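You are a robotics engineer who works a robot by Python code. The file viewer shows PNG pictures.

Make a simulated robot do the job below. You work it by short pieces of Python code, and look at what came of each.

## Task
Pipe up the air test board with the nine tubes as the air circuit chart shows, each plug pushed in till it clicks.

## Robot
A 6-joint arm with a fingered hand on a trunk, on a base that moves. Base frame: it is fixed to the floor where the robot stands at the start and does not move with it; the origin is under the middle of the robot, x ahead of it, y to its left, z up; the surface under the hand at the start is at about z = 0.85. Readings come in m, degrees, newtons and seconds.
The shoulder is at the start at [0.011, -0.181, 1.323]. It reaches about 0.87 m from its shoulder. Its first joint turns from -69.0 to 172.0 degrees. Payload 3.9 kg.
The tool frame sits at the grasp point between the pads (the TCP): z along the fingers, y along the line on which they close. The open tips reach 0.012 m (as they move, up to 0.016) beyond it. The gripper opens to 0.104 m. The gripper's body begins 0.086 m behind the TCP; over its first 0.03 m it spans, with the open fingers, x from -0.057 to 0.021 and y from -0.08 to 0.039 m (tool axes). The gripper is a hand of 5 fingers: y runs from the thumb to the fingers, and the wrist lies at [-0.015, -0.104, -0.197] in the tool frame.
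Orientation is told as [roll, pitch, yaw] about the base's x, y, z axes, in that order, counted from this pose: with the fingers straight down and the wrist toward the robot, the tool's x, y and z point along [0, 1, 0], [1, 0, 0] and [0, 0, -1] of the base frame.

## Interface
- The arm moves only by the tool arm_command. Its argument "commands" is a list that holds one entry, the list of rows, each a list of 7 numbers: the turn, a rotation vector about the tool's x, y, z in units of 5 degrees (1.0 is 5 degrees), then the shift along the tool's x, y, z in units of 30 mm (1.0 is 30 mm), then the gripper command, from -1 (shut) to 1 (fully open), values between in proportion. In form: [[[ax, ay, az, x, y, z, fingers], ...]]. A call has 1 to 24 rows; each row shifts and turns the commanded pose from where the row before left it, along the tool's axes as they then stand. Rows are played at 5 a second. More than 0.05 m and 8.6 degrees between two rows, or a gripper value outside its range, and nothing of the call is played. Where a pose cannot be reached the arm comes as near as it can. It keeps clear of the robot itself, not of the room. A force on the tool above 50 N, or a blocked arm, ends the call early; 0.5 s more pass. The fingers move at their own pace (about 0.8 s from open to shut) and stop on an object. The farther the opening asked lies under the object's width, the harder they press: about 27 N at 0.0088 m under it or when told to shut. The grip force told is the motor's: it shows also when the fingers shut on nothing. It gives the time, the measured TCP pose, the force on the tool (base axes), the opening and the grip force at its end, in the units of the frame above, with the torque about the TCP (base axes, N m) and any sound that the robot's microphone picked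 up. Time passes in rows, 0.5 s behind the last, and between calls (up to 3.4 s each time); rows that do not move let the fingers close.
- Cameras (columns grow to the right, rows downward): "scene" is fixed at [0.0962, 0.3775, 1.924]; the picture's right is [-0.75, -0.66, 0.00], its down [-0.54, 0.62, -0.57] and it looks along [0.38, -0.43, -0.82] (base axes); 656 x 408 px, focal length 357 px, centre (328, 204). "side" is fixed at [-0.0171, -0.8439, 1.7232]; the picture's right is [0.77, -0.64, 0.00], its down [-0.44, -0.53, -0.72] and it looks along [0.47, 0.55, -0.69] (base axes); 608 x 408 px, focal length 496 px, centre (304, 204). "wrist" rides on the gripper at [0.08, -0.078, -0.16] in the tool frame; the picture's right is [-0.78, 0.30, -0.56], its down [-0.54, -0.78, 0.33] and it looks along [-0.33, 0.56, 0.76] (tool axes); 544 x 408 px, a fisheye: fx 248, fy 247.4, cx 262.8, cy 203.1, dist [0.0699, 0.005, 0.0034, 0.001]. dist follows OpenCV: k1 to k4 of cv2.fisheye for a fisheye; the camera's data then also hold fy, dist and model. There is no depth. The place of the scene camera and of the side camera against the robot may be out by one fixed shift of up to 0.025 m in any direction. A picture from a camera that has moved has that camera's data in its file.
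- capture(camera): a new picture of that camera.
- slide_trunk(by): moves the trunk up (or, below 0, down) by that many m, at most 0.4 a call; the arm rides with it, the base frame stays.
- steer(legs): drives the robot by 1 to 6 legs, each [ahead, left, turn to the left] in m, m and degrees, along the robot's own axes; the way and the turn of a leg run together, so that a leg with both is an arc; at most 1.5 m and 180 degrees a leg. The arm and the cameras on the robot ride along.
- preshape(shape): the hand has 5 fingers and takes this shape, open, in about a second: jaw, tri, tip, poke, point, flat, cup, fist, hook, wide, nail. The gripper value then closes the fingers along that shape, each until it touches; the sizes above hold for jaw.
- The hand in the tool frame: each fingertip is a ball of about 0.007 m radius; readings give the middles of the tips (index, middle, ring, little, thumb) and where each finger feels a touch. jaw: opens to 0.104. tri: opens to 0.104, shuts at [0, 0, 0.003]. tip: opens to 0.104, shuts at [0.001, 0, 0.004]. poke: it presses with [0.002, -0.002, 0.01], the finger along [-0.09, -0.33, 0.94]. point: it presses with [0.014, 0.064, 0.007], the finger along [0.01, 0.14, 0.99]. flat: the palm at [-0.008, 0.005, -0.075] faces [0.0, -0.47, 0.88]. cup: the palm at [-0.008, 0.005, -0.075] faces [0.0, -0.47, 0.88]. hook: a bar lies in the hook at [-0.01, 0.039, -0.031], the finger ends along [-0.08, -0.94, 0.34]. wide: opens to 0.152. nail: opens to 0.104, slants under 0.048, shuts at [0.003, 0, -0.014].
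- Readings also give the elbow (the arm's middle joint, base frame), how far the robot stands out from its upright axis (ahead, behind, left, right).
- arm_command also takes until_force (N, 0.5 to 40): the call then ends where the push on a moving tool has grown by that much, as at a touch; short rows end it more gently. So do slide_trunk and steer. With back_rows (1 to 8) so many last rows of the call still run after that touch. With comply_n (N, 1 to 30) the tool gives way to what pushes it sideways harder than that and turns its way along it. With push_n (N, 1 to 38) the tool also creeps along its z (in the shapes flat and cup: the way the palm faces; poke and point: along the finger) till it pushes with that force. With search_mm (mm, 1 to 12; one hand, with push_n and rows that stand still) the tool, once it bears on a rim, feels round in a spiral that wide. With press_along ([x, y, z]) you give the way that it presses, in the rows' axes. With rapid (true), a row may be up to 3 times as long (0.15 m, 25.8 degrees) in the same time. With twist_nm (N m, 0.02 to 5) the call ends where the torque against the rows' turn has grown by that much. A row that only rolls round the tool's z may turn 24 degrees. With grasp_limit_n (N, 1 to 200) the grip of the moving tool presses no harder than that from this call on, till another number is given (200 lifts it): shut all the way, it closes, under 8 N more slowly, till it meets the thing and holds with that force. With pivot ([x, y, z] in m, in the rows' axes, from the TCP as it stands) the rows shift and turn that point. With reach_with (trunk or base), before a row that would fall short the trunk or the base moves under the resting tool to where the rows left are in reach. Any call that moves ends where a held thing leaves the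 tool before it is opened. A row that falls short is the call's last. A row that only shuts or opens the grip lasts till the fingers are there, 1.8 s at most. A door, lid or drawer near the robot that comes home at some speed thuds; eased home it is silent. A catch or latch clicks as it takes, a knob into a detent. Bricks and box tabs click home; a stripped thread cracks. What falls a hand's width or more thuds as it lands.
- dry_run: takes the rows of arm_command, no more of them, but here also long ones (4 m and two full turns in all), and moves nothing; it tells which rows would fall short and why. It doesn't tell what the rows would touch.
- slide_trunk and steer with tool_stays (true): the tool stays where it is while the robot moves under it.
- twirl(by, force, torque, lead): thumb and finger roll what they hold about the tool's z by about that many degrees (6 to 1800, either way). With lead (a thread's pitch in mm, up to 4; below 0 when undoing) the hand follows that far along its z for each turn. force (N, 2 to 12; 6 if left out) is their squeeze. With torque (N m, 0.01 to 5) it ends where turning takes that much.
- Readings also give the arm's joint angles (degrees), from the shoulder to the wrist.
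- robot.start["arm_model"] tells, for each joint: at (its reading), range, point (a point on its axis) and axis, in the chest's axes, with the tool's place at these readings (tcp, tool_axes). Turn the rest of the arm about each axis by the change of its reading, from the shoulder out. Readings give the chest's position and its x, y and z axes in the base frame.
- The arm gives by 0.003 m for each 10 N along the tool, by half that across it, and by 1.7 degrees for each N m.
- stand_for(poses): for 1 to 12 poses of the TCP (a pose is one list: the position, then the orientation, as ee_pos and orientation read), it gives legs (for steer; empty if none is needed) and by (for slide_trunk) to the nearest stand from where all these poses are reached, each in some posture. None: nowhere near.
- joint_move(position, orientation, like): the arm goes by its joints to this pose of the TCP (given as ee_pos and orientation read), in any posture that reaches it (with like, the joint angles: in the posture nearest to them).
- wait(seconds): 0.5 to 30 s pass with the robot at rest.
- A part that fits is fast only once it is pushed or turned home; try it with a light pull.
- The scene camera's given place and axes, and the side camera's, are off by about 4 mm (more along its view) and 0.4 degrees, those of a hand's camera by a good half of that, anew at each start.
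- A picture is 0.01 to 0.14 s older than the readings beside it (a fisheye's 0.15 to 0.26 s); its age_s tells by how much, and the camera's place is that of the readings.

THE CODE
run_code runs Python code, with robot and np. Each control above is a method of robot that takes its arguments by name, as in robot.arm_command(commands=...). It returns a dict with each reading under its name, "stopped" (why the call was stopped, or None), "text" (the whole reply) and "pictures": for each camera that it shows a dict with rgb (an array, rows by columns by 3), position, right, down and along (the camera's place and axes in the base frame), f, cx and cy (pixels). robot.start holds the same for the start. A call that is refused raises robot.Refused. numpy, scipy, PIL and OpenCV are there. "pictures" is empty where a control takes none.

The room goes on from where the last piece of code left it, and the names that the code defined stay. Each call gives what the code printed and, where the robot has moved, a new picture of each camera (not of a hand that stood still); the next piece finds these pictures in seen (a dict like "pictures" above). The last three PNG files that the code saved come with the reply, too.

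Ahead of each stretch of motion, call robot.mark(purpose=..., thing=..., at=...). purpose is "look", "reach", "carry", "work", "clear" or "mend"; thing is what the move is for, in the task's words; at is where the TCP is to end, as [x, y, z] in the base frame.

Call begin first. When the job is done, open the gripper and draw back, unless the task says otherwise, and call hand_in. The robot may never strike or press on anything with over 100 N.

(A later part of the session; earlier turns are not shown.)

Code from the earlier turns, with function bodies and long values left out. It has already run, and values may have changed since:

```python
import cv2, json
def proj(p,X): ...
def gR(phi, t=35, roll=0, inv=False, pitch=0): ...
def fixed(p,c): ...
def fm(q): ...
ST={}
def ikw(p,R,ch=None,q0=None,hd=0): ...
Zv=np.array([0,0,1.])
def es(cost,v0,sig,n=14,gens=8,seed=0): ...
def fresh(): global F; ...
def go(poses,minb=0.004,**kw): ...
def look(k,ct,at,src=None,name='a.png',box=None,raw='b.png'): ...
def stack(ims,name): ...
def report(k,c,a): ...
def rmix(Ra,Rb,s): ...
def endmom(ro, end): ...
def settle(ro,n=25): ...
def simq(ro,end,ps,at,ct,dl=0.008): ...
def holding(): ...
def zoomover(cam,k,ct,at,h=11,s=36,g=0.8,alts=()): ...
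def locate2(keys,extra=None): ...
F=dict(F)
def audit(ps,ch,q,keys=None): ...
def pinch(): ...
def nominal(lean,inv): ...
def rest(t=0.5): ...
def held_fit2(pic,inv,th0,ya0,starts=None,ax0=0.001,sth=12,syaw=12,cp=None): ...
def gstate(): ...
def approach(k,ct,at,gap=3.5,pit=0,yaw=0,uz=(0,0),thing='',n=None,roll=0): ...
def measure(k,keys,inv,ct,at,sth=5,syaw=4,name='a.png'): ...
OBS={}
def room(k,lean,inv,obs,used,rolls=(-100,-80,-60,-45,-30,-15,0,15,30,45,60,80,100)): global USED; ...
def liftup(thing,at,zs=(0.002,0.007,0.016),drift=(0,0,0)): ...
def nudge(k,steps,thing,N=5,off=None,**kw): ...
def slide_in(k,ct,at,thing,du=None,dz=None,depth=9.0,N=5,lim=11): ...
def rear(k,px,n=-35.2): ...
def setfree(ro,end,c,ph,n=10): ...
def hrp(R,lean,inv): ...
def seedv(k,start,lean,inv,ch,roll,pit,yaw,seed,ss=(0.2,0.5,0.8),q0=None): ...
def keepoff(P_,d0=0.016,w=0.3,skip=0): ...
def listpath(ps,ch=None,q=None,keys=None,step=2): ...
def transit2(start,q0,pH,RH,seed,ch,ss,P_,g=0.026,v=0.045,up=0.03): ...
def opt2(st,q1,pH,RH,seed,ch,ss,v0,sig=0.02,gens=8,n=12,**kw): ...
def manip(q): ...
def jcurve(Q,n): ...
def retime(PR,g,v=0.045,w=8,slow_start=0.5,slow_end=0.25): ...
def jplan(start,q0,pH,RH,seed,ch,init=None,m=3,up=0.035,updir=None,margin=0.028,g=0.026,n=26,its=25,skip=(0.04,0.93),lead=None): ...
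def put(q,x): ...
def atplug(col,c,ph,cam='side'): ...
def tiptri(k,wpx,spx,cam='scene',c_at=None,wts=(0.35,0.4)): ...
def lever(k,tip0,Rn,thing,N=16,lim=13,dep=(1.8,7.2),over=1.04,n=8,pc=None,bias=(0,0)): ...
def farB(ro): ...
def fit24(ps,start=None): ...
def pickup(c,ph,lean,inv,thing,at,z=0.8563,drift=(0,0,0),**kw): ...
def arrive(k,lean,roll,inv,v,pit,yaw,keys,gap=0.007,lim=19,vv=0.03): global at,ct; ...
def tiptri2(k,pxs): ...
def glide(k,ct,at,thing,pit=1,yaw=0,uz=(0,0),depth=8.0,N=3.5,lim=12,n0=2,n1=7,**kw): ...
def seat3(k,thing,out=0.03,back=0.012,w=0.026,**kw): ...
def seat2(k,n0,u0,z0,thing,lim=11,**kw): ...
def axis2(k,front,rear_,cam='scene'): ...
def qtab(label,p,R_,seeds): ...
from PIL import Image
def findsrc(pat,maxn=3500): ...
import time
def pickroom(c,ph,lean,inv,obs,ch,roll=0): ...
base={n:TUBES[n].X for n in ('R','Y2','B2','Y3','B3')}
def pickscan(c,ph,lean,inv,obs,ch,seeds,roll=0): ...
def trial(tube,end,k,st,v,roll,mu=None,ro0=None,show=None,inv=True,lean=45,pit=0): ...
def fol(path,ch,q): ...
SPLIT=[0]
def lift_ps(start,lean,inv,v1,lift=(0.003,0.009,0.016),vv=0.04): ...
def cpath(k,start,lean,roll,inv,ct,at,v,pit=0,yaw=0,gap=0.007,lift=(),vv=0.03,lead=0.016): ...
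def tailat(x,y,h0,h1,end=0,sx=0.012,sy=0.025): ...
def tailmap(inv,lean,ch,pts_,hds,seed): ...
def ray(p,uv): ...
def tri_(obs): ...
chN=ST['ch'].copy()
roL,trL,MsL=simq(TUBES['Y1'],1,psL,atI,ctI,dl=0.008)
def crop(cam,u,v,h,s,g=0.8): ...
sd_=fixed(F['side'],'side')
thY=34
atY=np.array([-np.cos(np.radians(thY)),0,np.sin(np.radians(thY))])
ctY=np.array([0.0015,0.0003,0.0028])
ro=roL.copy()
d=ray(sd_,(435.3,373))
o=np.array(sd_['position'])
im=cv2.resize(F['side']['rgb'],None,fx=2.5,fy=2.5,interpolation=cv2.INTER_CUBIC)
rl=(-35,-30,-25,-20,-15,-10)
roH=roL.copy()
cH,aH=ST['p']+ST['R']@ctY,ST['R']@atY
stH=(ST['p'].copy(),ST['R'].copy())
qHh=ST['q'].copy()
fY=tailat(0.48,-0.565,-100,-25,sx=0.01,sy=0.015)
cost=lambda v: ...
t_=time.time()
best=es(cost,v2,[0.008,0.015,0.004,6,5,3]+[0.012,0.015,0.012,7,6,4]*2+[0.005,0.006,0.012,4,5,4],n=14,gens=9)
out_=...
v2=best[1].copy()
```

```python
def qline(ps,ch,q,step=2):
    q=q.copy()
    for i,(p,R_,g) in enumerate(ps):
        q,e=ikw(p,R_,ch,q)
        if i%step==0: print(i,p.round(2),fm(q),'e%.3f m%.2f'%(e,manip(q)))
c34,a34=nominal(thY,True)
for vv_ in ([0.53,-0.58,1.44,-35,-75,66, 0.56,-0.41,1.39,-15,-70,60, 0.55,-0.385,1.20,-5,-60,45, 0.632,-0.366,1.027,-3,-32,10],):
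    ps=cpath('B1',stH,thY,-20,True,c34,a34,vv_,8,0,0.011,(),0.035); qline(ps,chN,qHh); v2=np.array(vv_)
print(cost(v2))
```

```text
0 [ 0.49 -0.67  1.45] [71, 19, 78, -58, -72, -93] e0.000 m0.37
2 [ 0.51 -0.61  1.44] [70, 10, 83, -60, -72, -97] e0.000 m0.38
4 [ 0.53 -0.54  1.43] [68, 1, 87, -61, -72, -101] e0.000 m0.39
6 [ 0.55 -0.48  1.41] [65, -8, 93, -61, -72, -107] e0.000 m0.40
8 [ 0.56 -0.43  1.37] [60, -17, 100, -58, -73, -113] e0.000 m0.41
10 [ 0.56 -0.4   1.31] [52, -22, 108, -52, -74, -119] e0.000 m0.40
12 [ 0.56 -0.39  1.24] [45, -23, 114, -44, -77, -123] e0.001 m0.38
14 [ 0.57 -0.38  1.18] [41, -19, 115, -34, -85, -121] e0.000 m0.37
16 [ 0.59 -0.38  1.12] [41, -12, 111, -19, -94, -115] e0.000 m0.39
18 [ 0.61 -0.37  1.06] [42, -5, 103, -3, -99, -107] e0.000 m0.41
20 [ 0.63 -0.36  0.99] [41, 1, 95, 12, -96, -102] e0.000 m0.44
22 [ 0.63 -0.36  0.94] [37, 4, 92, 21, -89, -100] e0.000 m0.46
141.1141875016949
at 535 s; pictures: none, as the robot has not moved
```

```python
for vv_ in ([0.53,-0.58,1.44,-25,-75,66, 0.56,-0.43,1.39,5,-65,62, 0.55,-0.40,1.20,5,-50,48, 0.632,-0.366,1.027,-3,-32,10],
            [0.53,-0.58,1.44,-35,-65,66, 0.56,-0.43,1.39,-10,-45,62, 0.55,-0.40,1.20,-5,-42,48, 0.632,-0.366,1.027,-3,-30,10]):
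    ps=cpath('B1',stH,thY,-20,True,c34,a34,vv_,8,0,0.011,(),0.035); qline(ps,chN,qHh); print(cost(np.array(vv_)))
v2=np.array(vv_)
t_=time.time(); best=es(cost,v2,[0.008,0.015,0.004,6,5,3]+[0.012,0.015,0.012,7,6,4]*2+[0.005,0.006,0.012,4,5,4],n=14,gens=9); print(best[0],best[1].round(3).tolist(),time.time()-t_)
out_=cc6('Y1',1,'B1',stH,thY,True,chN,best[1],-20,pit=8,q0=qHh,gap=0.011,vv=0.035,far=fY,lift=(),ro0=roH,cap=(18,40),verbose=True); v2=best[1].copy()
qline(out_[0],chN,qHh)
```

```text
0 [ 0.49 -0.67  1.45] [71, 19, 80, -56, -72, -95] e0.000 m0.37
2 [ 0.52 -0.61  1.44] [68, 11, 90, -50, -72, -103] e0.000 m0.39
4 [ 0.54 -0.54  1.43] [65, 4, 100, -42, -74, -112] e0.000 m0.41
6 [ 0.55 -0.48  1.41] [62, -2, 110, -31, -79, -120] e0.000 m0.40
8 [ 0.56 -0.44  1.36] [57, -5, 119, -20, -85, -123] e0.000 m0.36
10 [ 0.55 -0.41  1.29] [48, -5, 126, -13, -89, -122] e0.000 m0.31
12 [ 0.56 -0.4   1.22] [41, -4, 127, -7, -91, -119] e0.000 m0.29
14 [ 0.57 -0.39  1.16] [38, -3, 123, -3, -94, -115] e0.000 m0.31
16 [ 0.6  -0.38  1.09] [40, -2, 112, 1, -98, -109] e0.000 m0.36
18 [ 0.62 -0.37  1.03] [42, 0, 100, 8, -99, -104] e0.000 m0.42
20 [ 0.63 -0.36  0.96] [38, 3, 94, 17, -93, -100] e0.000 m0.45
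22 [ 0.64 -0.36  0.93] [38, 4, 89, 22, -87, -100] e0.000 m0.47
56.10474250738423
0 [ 0.49 -0.67  1.45] [71, 19, 80, -56, -72, -94] e0.000 m0.37
2 [ 0.52 -0.61  1.44] [69, 11, 89, -51, -74, -100] e0.000 m0.40
4 [ 0.54 -0.55  1.43] [67, 4, 98, -43, -77, -107] e0.000 m0.42
6 [ 0.55 -0.49  1.41] [65, -1, 108, -32, -82, -113] e0.000 m0.41
8 [ 0.55 -0.45  1.37] [61, -4, 117, -20, -88, -115] e0.000 m0.37
10 [ 0.56 -0.42  1.31] [53, -5, 124, -13, -91, -115] e0.000 m0.32
12 [ 0.56 -0.41  1.25] [44, -5, 127, -11, -91, -114] e0.000 m0.30
14 [ 0.57 -0.4   1.18] [40, -5, 124, -7, -93, -112] e0.000 m0.30
16 [ 0.59 -0.38  1.12] [39, -3, 117, -1, -97, -108] e0.000 m0.33
18 [ 0.61 -0.37  1.06] [42, 0, 105, 7, -99, -104] e0.000 m0.39
20 [ 0.63 -0.36  0.99] [41, 2, 96, 14, -96, -101] e0.000 m0.44
22 [ 0.63 -0.36  0.94] [37, 4, 92, 21, -89, -99] e0.000 m0.46
66.94724394894101
30.996137516908334 [0.527, -0.597, 1.443, -26.28, -76.816, 62.157, 0.521, -0.41, 1.42, -5.883, -50.665, 63.362, 0.526, -0.453, 1.217, -5.533, -40.716, 43.923, 0.627, -0.379, 1.021, -8.811, -14.673, 7.966] 71.37189650535583
cost 31.00 len 0.77 pen 0.00 hook 2.91 (up 0.000 hard 0.47) hand 0.00
 pivot [6, 7, 11, 13, 14, 16, 18, 17, 14, 12, 9, 7, 5, 2, 0, -1, -2, -2, -3, -6, -11, -17, -20, -21] 
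 other [-17, -19, -22, -22, -21, -20, -18, -16, -16, -18, -20, -22, -23, -23, -24, -25, -26, -28, -27, -24, -20, -20, -10, -4] far end [  0.469  -0.593   0.858 -42.999]
 hand-tube [171, 154, 138, 125, 115, 109, 107, 107, 110, 116, 128, 145, 158, 154, 139, 124, 110, 94, 71, 55, 26, 13, 13, 10] 
 plug-tube [507, 489, 458, 427, 397, 370, 344, 316, 285, 263, 250, 240, 229, 217, 185, 152, 120, 89, 59, 34, 26, 40, 40, 44] 
 tip [254, 237, 225, 219, 216, 214, 211, 202, 185, 166, 149, 132, 120, 110, 99, 85, 70, 56, 45, 31, 24, 23, 19, 8] 
 own tube [60, 60, 61, 62, 63, 64, 65, 65, 64, 62, 60, 59, 58, 56, 55, 54, 54, 53, 53, 52, 51, 47, 48, 50] [('Y2', 15, [-0.03, -0.05, 0.15]), ('B2', 15, [-0.02, -0.02, 0.12]), ('Y3', 16, [-0.03, -0.1, 0.15])]
rows 24 err 0.0000 margin 13 maxdq 6 board 0.026 table 0.069 plugs 0.017 j2 -6 j4 80 end [38, 4, 89, 22, -87, -100] {'R': (9, 23), 'B3': (12, 22)}
0 [ 0.49 -0.67  1.45] [71, 19, 80, -55, -72, -96] e0.000 m0.37
2 [ 0.51 -0.6   1.44] [69, 11, 90, -49, -75, -106] e0.000 m0.40
4 [ 0.52 -0.54  1.44] [68, 3, 102, -41, -80, -115] e0.000 m0.42
6 [ 0.52 -0.48  1.42] [67, -4, 113, -32, -87, -120] e0.000 m0.40
8 [ 0.52 -0.43  1.38] [63, -6, 123, -20, -96, -120] e0.000 m0.32
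10 [ 0.52 -0.43  1.31] [54, 1, 130, -8, -101, -113] e0.000 m0.26
12 [ 0.53 -0.44  1.24] [45, 8, 131, 3, -102, -104] e0.000 m0.23
14 [ 0.55 -0.43  1.18] [40, 12, 127, 12, -101, -97] e0.000 m0.24
16 [ 0.58 -0.41  1.12] [39, 12, 119, 19, -100, -92] e0.000 m0.29
18 [ 0.61 -0.39  1.06] [40, 11, 108, 25, -99, -89] e0.000 m0.36
20 [ 0.63 -0.37  0.99] [40, 8, 97, 27, -95, -92] e0.000 m0.42
22 [ 0.63 -0.36  0.94] [37, 5, 92, 23, -89, -98] e0.000 m0.46
at 535 s; pictures: a.png
```

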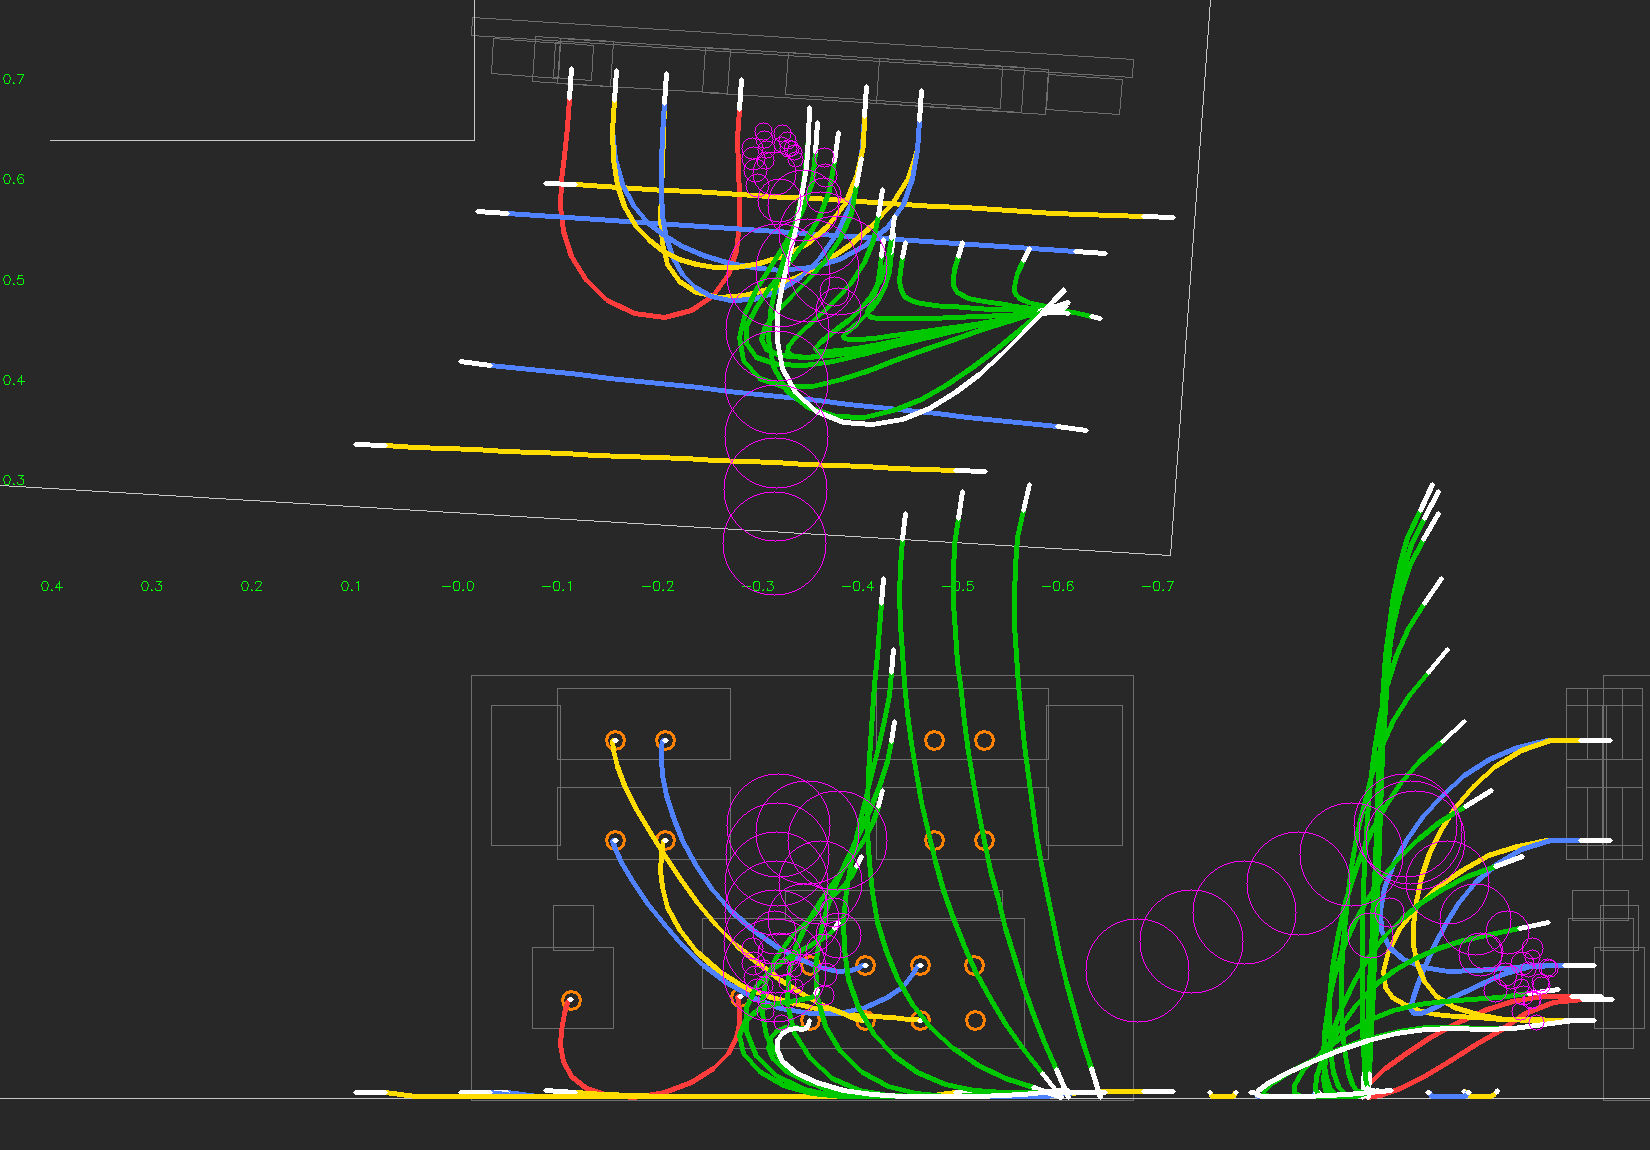

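```python
pC=np.array([0.508,-0.60,1.449]); RC=gR(-38,thY,-72,True,pitch=68); roC=roH.copy(); OBS.clear()
roC.X+=np.array([0.025,0.085,0.02]); roC.hold(1,pC+RC@ctY+Zv*0.02,RC@atY); settle(roC,150); roC.hold(1,pC+RC@ctY,RC@atY); settle(roC,20); print(roC.X[:2].round(3))
qC=ikw(pC,RC,chN,qHh)[0]
v3=np.array([0.495,-0.50,1.30,-28,-60,54, 0.49,-0.44,1.18,-10,-52,50, 0.635,-0.378,1.023,-4,-32,8])
fY=tailat(0.48,-0.565,-100,-25,sx=0.015,sy=0.025)
cost=lambda v: cc6('Y1',1,'B1',(pC,RC),thY,True,chN,v,-20,pit=6,q0=qC,gap=0.011,vv=0.035,far=fY,lift=(),ro0=roC,cap=(15,40))
print(cost(v3))
t_=time.time(); best=es(cost,v3,[0.012,0.015,0.012,7,6,4]*2+[0.005,0.006,0.012,4,5,4],n=14,gens=10); print(best[0],best[1].round(3).tolist(),time.time()-t_)
out_=cc6('Y1',1,'B1',(pC,RC),thY,True,chN,best[1],-20,pit=6,q0=qC,gap=0.011,vv=0.035,far=fY,lift=(),ro0=roC,cap=(15,40),verbose=True); v3=best[1].copy()
qline(out_[0],chN,qC)
```

```text
[[ 0.482 -0.583  0.853]
 [ 0.48  -0.582  0.883]]
28.24256446004644
16.041344944986918 [0.486, -0.524, 1.277, -20.492, -73.236, 44.766, 0.491, -0.444, 1.177, -7.441, -43.926, 48.414, 0.635, -0.38, 1.013, -15.457, -26.994, -2.767] 67.71163415908813
cost 16.04 len 0.62 pen 0.00 hook 2.69 (up 0.000 hard 0.46) hand 0.00
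 pivot [3, 2, 0, 0, -2, -3, -4, -6, -7, -8, -8, -6, -2, 2, 5, 7, 6, -3, -14, -17] 
 other [-9, -8, -9, -11, -11, -11, -13, -12, -11, -13, -16, -19, -22, -24, -25, -21, -16, -16, -8, -4] far end [  0.46   -0.574   0.858 -41.933]
 hand-tube [129, 123, 117, 115, 119, 123, 134, 148, 159, 142, 118, 99, 88, 81, 62, 50, 32, 16, 14, 12] 
 plug-tube [444, 419, 393, 368, 342, 312, 281, 254, 227, 194, 162, 133, 106, 81, 55, 32, 24, 40, 40, 44] 
 tip [223, 207, 194, 182, 172, 164, 162, 162, 158, 147, 130, 110, 90, 71, 53, 31, 21, 20, 18, 8] 
 own tube [60, 60, 59, 58, 57, 57, 56, 55, 54, 53, 53, 53, 54, 56, 58, 60, 60, 56, 52, 52] [('Y2', 15, [-0.04, -0.05, 0.14]), ('B2', 15, [-0.02, -0.02, 0.11]), ('Y3', 16, [-0.03, -0.1, 0.14])]
rows 20 err 0.0000 margin 10 maxdq 9 board 0.025 table 0.068 plugs 0.017 j2 -2 j4 87 end [39, 4, 87, 22, -89, -99] {'R': (11, 19), 'B3': (14, 18)}
0 [ 0.51 -0.59  1.43] [67, 9, 89, -58, -73, -100] e0.000 m0.40
2 [ 0.5  -0.56  1.37] [59, 5, 102, -52, -80, -109] e0.000 m0.43
4 [ 0.49 -0.53  1.31] [51, 1, 113, -46, -87, -116] e0.000 m0.42
6 [ 0.49 -0.5   1.25] [44, -2, 124, -36, -92, -119] e0.000 m0.35
8 [ 0.49 -0.47  1.2 ] [36, -1, 133, -21, -94, -115] e0.000 m0.27
10 [ 0.52 -0.44  1.15] [33, 1, 131, -9, -97, -107] e0.000 m0.26
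12 [ 0.56 -0.41  1.1 ] [38, 0, 119, -3, -103, -101] e0.000 m0.31
14 [ 0.6  -0.39  1.05] [44, 1, 102, 3, -105, -94] e0.000 m0.39
16 [ 0.63 -0.37  0.99] [47, 2, 88, 12, -101, -92] e0.000 m0.45
18 [ 0.63 -0.36  0.94] [39, 4, 90, 21, -92, -98] e0.000 m0.46
at 535 s; pictures: a.png
```

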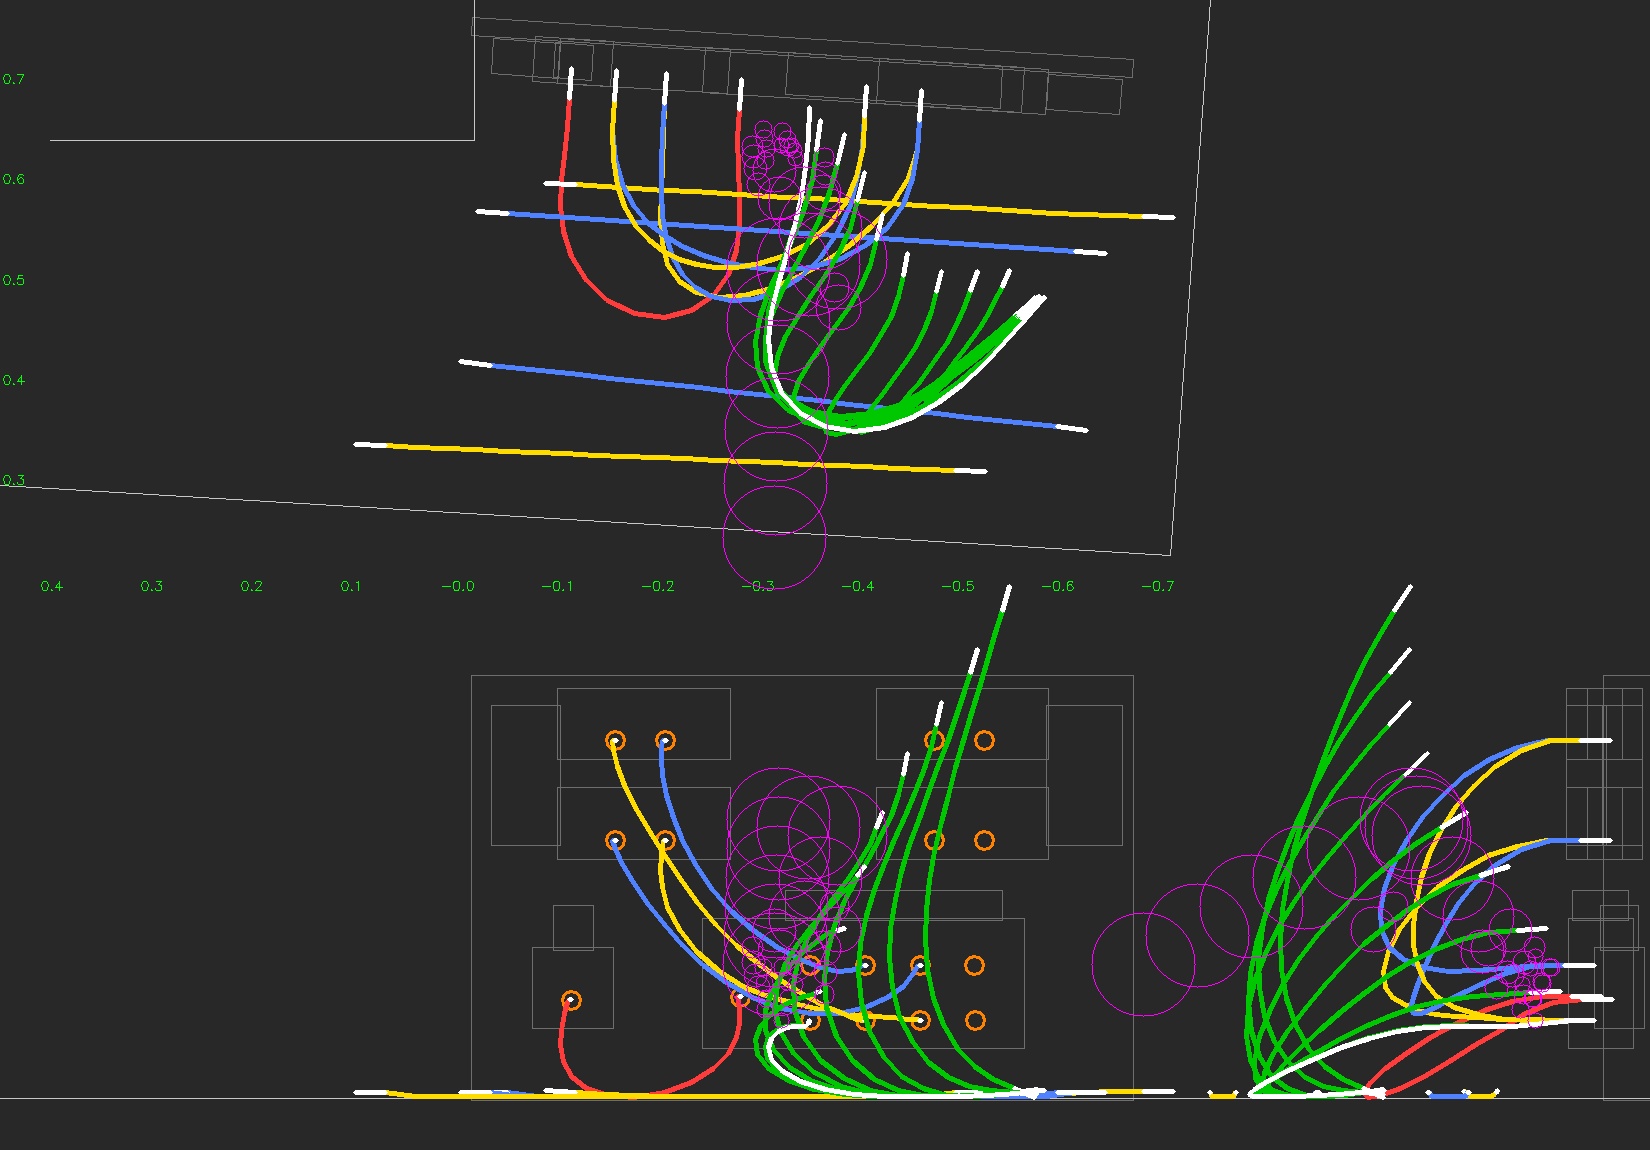

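```python
pC=np.array([0.514,-0.605,1.450])
v3=np.array([0.497,-0.515,1.285,-24,-68,48, 0.495,-0.444,1.177,-8,-48,48, 0.634,-0.378,1.016,-10,-29,2])
pA,RA=ST['p'].copy(),ST['R'].copy()
ps1=[(pA+(pC-pA)*s+Zv*0.002*np.sin(np.pi*s),rmix(RA,RC,s),-1) for s in (0.15,0.40,0.70,1.0)]
ct,at=ctY.copy(),atY.copy()
ps2=cpath('B1',(pC,RC),thY,-20,True,ct,at,v3,6,0,0.011,(),0.036)
psC=ps1+ps2; print(len(psC)); print(simq(roC,1,ps2,at,ct,dl=0.01)[2].round().T.tolist())
audit(psC,ST['ch'],ST['q']); psC=fit24(psC)
robot.mark(purpose='carry',thing='yellow tube plug',at=[float(x) for x in psC[-1][0]])
r=go(psC,grasp_limit_n=19); gstate()
if r and holding():
    rest(); fresh(); gstate(); locate2(['A1','B1','A4','B4','RO','RI'])
    (ct,at),im=held_fit2(F['wrist'],True,38,0,cp=pinch()); stack([im],'b.png'); report('B1',ct,at); look('B1',ct,at,F)
```

```text
23
[[3.0, 1.0, -0.0, -1.0, -3.0, -4.0, -5.0, -7.0, -10.0, -11.0, -11.0, -9.0, -6.0, -2.0, -0.0, -1.0, -7.0, -16.0, -18.0], [-8.0, -8.0, -9.0, -11.0, -11.0, -12.0, -13.0, -12.0, -13.0, -15.0, -18.0, -22.0, -25.0, -28.0, -24.0, -19.0, -18.0, -10.0, -5.0]]
rows 23 err 0.0000 margin 12 maxdq 8 board 0.024 table 0.070 plugs 0.018 j2 -5 j4 78 end [39, 4, 87, 22, -89, -99] {'R': (12, 22), 'B3': (13, 21)}
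rows 23 ikerr 0.0000 limit margin 12 maxdq 8 board 0.024 table 0.070 min j4 78 min|j6| 70 end [39, 4, 87, 22, -89, -99]
t 541.5 p [0.6392, -0.358, 0.9292] o [-40.0, 19.9, 84.6] F [-0.5, -0.3, 0.0] w 0.0116 9.2 q [40, 4, 87, 22, -90, -100] | touch: [[0.0011, 0.0079, 0.0047], -, -, -, [0.0021, -0.0072, 0.0022]] / joints allow a turn about the tool's z of: [140.0, -80.0] / stops so far: 1, the hardest at 84 N
   off goal mm [-3.2 -1.3 -0.7] deg [0.  0.4 0.3]
t 541.5 w 11.6 g 9.2 tips 24.6 [ 1.1 12.1  3.8] [  2.3 -12.5   2.9] [[0.0011, 0.0079, 0.0047], -, -, -, [0.0021, -0.0072, 0.0022]]
t 542.1 w 11.7 g 8.5 tips 23.6 [ 1.1 12.1  3.8] [  1.4 -11.5   2.2] [[0.0013, 0.0081, 0.0039], -, -, -, [0.0012, -0.0073, 0.0029]]
hand [ 0.6403 -0.3588  0.9298] shift [0.1 0.1 0.5] ['A1']
held [ 3.   0.9  2.6 39.6  2.6 48.9] cost 0.150 [(1.0, 39.4, 2.4), (1.0, 39.6, 2.5), (1.01, 39.5, 2.7), (1.02, 39.8, 2.8)]
tip (n,u,z) mm [-14.   -1.5  -4.2] pitch -0.5 yaw 0.9
at 542 s; pictures: scene, wrist, side, b.png, a.png
```

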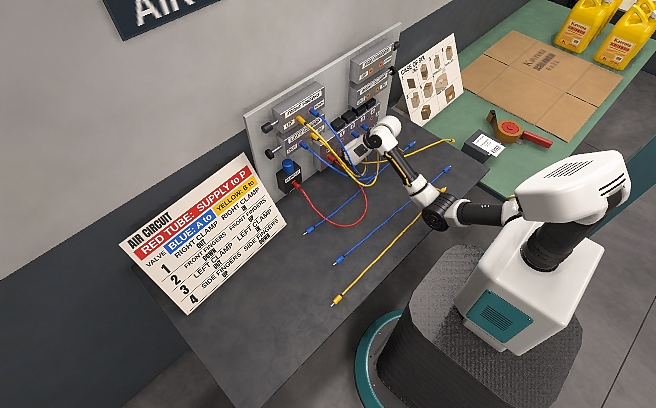

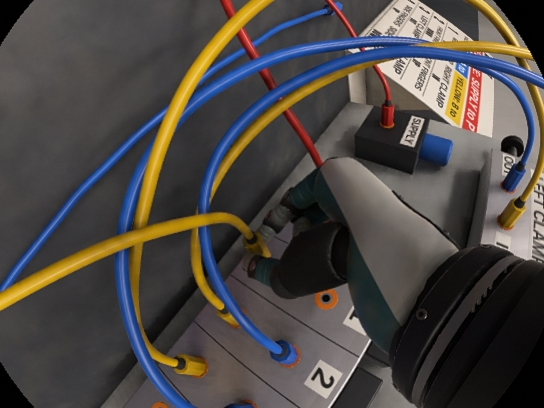

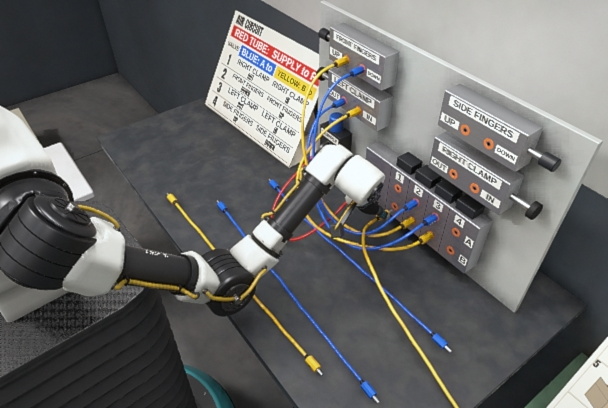

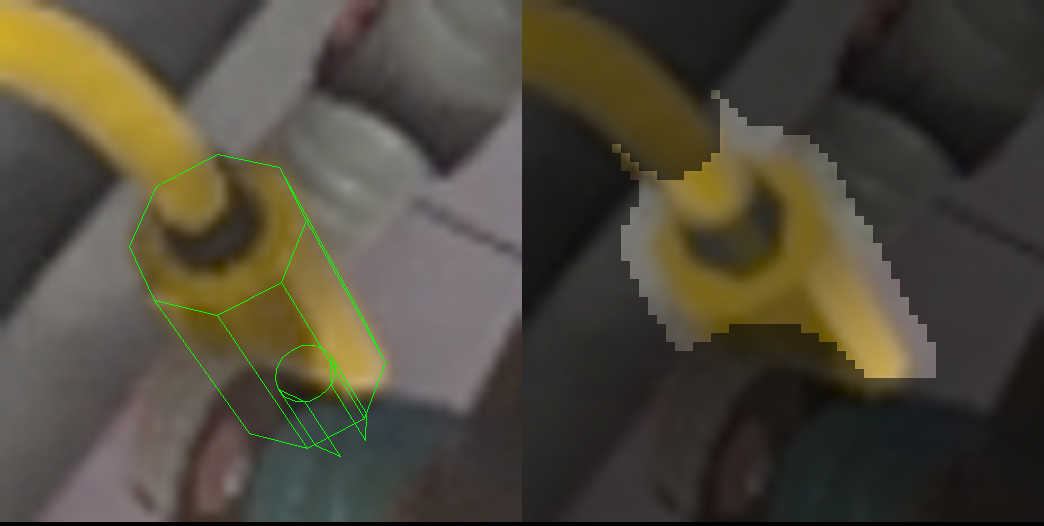

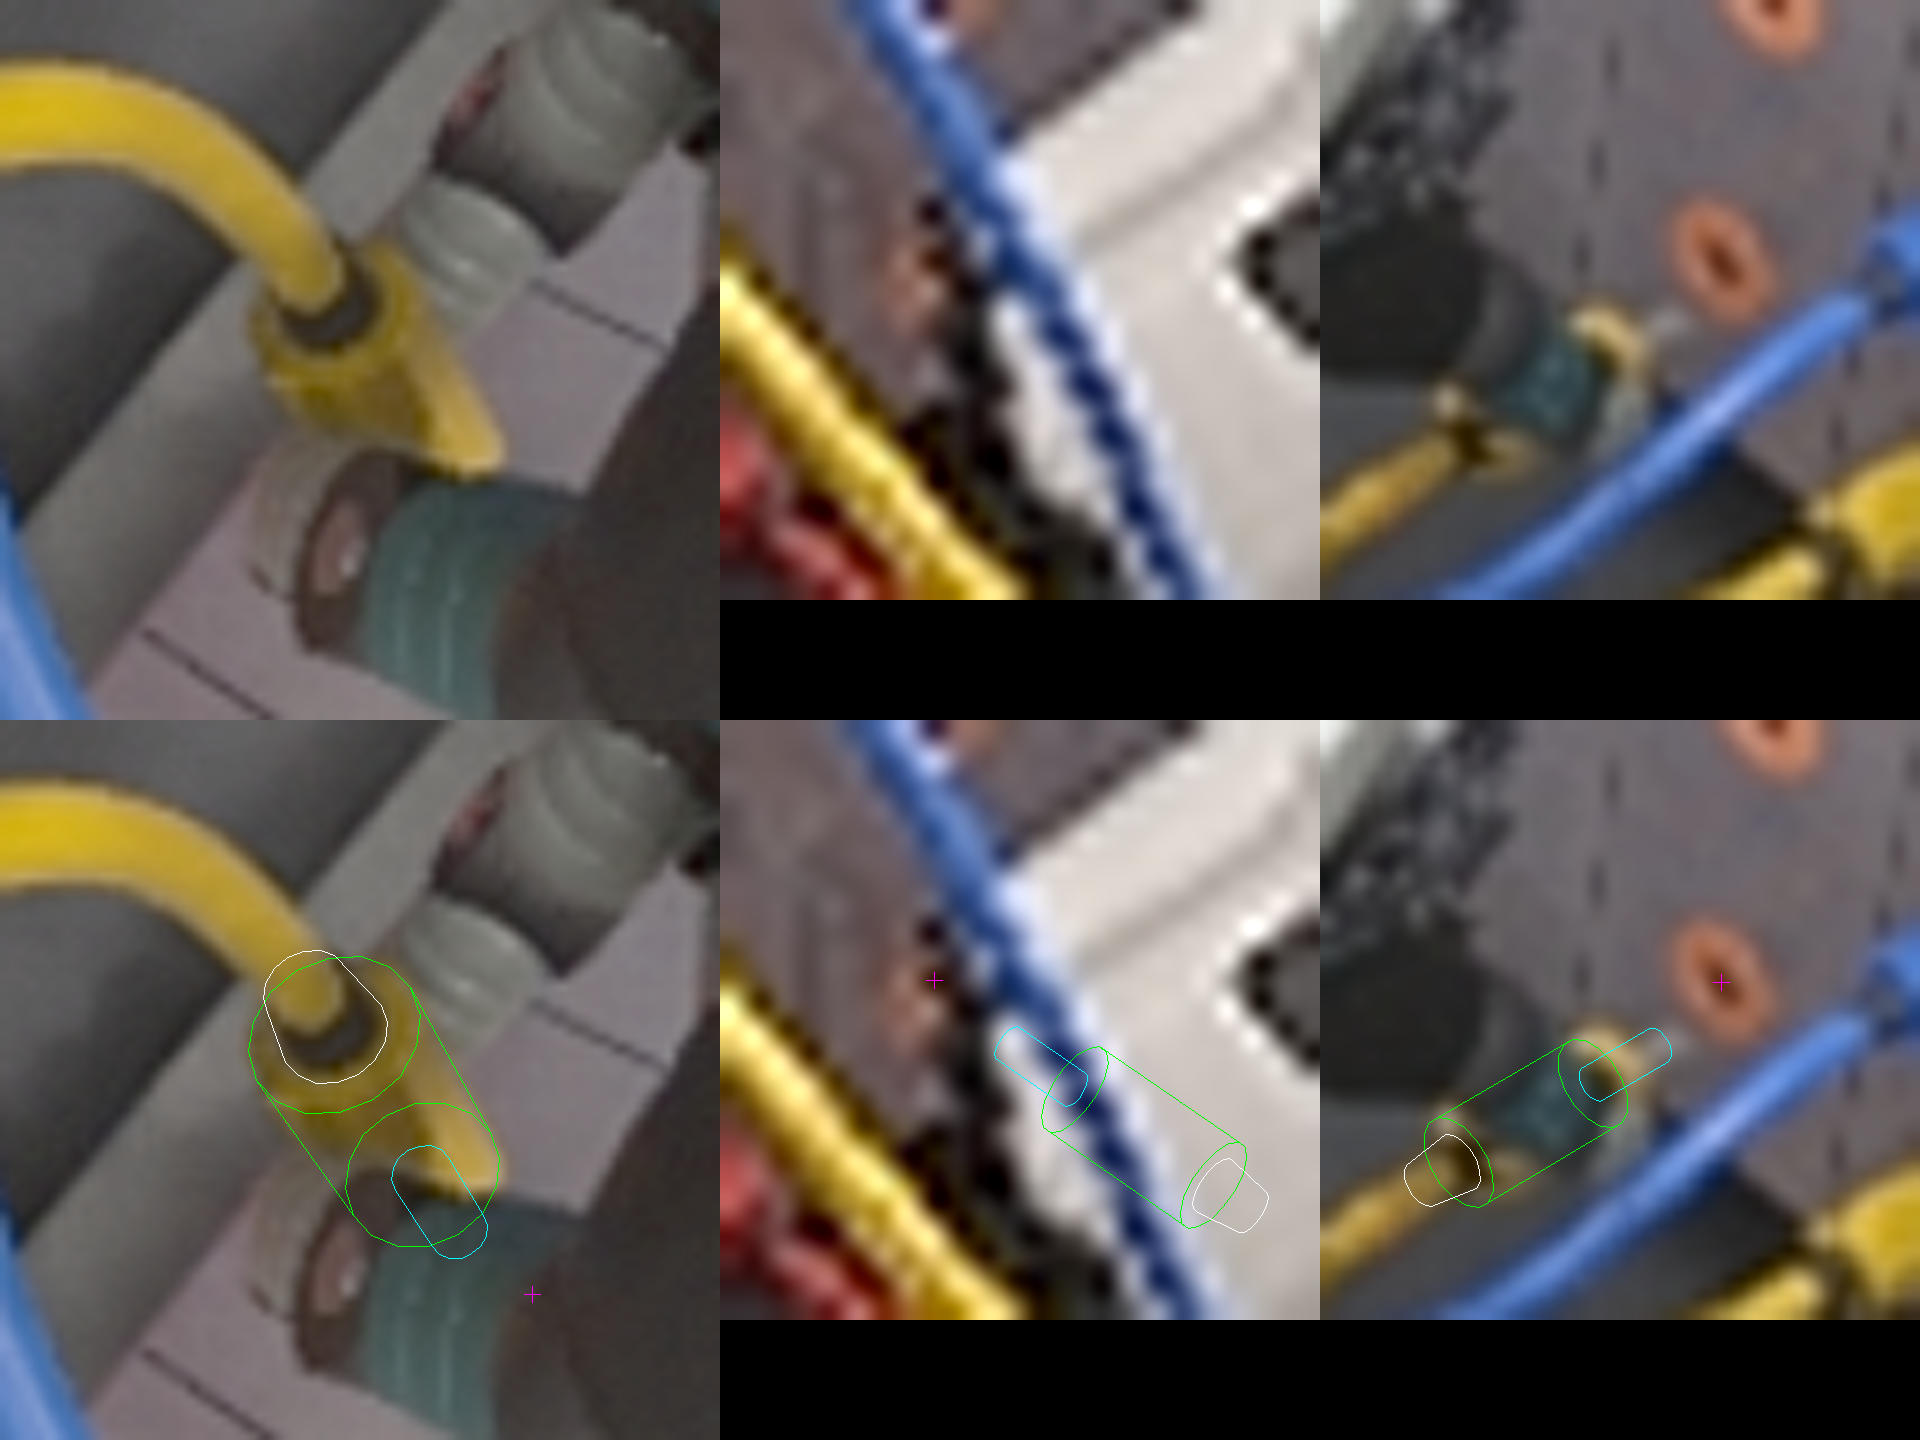

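```python
fresh(); sc_,sd_=fixed(F['scene'],'scene'),fixed(F['side'],'side')
Image.fromarray(crop('scene',430,150,60,9,0.8)).save('a.png')
Image.fromarray(cv2.resize(F['side']['rgb'][200:408,300:608],None,fx=4,fy=4,interpolation=cv2.INTER_CUBIC)).save('b.png')
o=np.array(sc_['position'])
for uv in ((445,140),(450,139),(455,141),(420,151),(410,155)):
    d=ray(sc_,uv); print(uv,[(o+d*(z-o[2])/d[2]).round(3).tolist() for z in (0.8545,0.84)])
o=np.array(sd_['position'])
for uv in ((459,407),(420,350),(390,300),(367,255)):
    d=ray(sd_,uv); print(uv,[(o+d*(z-o[2])/d[2]).round(3).tolist() for z in (0.8545,0.88,0.92)])
```

```text
(445, 140) [[0.441, -0.744, 0.854], [0.446, -0.759, 0.84]]
(450, 139) [[0.428, -0.763, 0.854], [0.433, -0.779, 0.84]]
(455, 141) [[0.407, -0.766, 0.854], [0.411, -0.782, 0.84]]
(420, 151) [[0.485, -0.623, 0.854], [0.49, -0.637, 0.84]]
(410, 155) [[0.503, -0.578, 0.854], [0.508, -0.591, 0.84]]
(459, 407) [[0.453, -0.73, 0.854], [0.44, -0.733, 0.88], [0.418, -0.739, 0.92]]
(420, 350) [[0.487, -0.613, 0.854], [0.473, -0.62, 0.88], [0.45, -0.631, 0.92]]
(390, 300) [[0.529, -0.497, 0.854], [0.513, -0.508, 0.88], [0.488, -0.524, 0.92]]
(367, 255) [[0.581, -0.38, 0.854], [0.563, -0.394, 0.88], [0.536, -0.416, 0.92]]
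at 542 s; pictures: a.png, b.png
```

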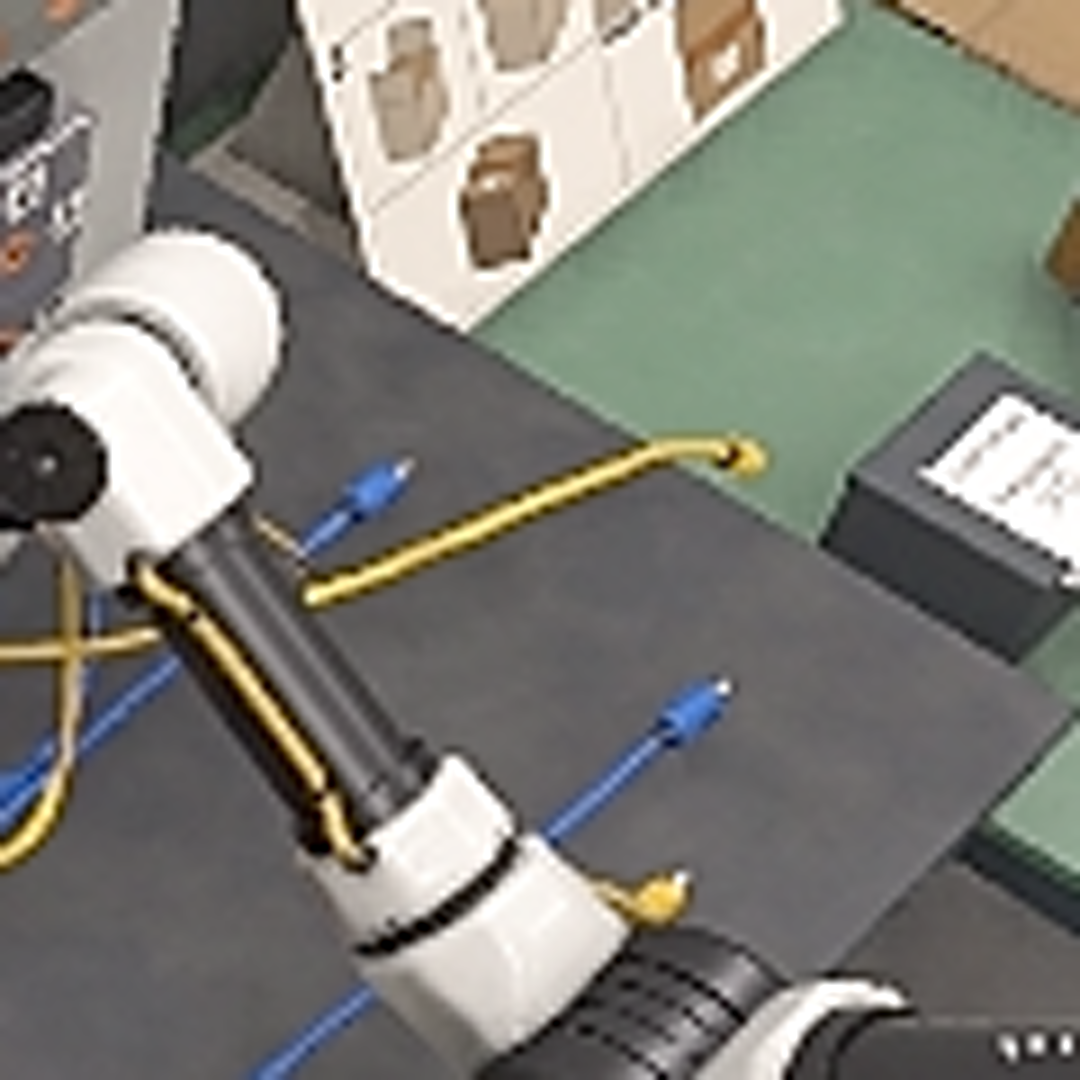

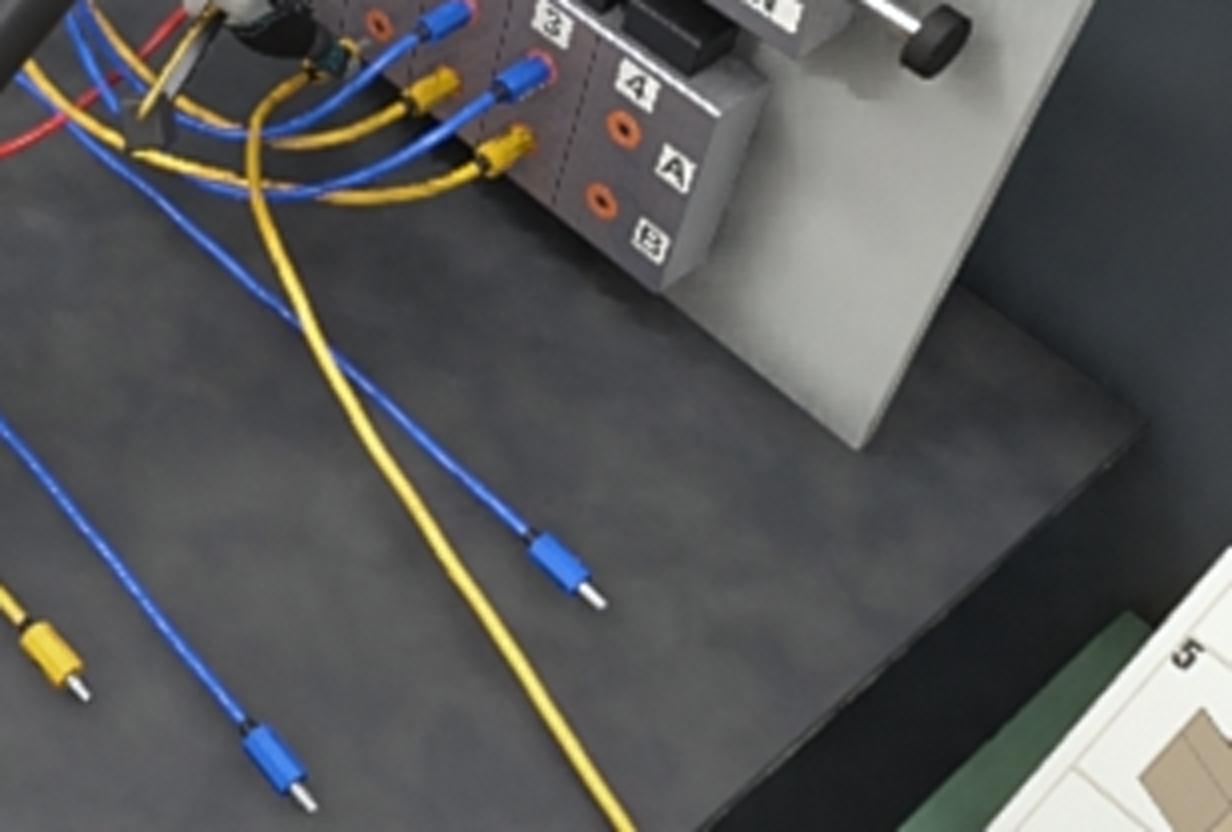

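```python
ct=np.array([0.0018,0.0006,0.0032]); report('B1',ct,at)
r=approach('B1',ct,at,4.0,1.5,0,thing='yellow tube plug')
if r: 
    ct2,at2=measure('B1',['A1','A4','B4'],True,ct,at); report('B1',ct,at2)
    Image.fromarray(zoomover('side','B1',ct,at2,h=16,s=28)).save('c.png')
```

```text
tip (n,u,z) mm [-12.7  -1.7  -3.8] pitch -0.5 yaw 0.9
rows 3 ikerr 0.0000 limit margin 27 maxdq 1 board 0.018 table 0.072 min j4 86 min|j6| 87 end [40, 4, 86, 22, -87, -100]
t 543.4 p [0.6496, -0.3554, 0.9316] o [-42.4, 19.8, 82.9] F [-0.5, -0.1, 0.6] w 0.0138 8.4 q [40, 4, 86, 21, -86, -100] | touch: [[0.0007, 0.0083, 0.0029], -, -, -, [0.0, -0.0071, 0.0024]] / joints allow a turn about the tool's z of: [90.0, -90.0] / stops so far: 1, the hardest at 84 N
   off goal mm [ 0.5  1.8 -1. ] deg [-0.1 -0.2 -0. ]
t 544.0 w 13.8 g 8.3 tips 24.0 [ 1.3 11.5  3.2] [  0.5 -12.5   1.8] [[0.0009, 0.0079, 0.004], -, -, -, [0.0013, -0.0071, 0.003]]
hand [ 0.6501 -0.3559  0.9313] shift [-0.  -0.3 -0.4] ['A1']
held [ 2.1  1.3  3.  38.3  6.1 45.6] cost 0.140 [(1.0, 38.4, 6.2), (1.0, 38.0, 5.6), (1.0, 38.2, 5.9), (1.02, 38.5, 6.7)]
tip (n,u,z) mm [-3.4  3.8 -1.4] pitch 1.9 yaw 3.8
tip (n,u,z) mm [-3.1  3.2 -1.1] pitch 1.9 yaw 3.8
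at 544 s; pictures: scene, wrist, side, b.png, a.png, c.png
```

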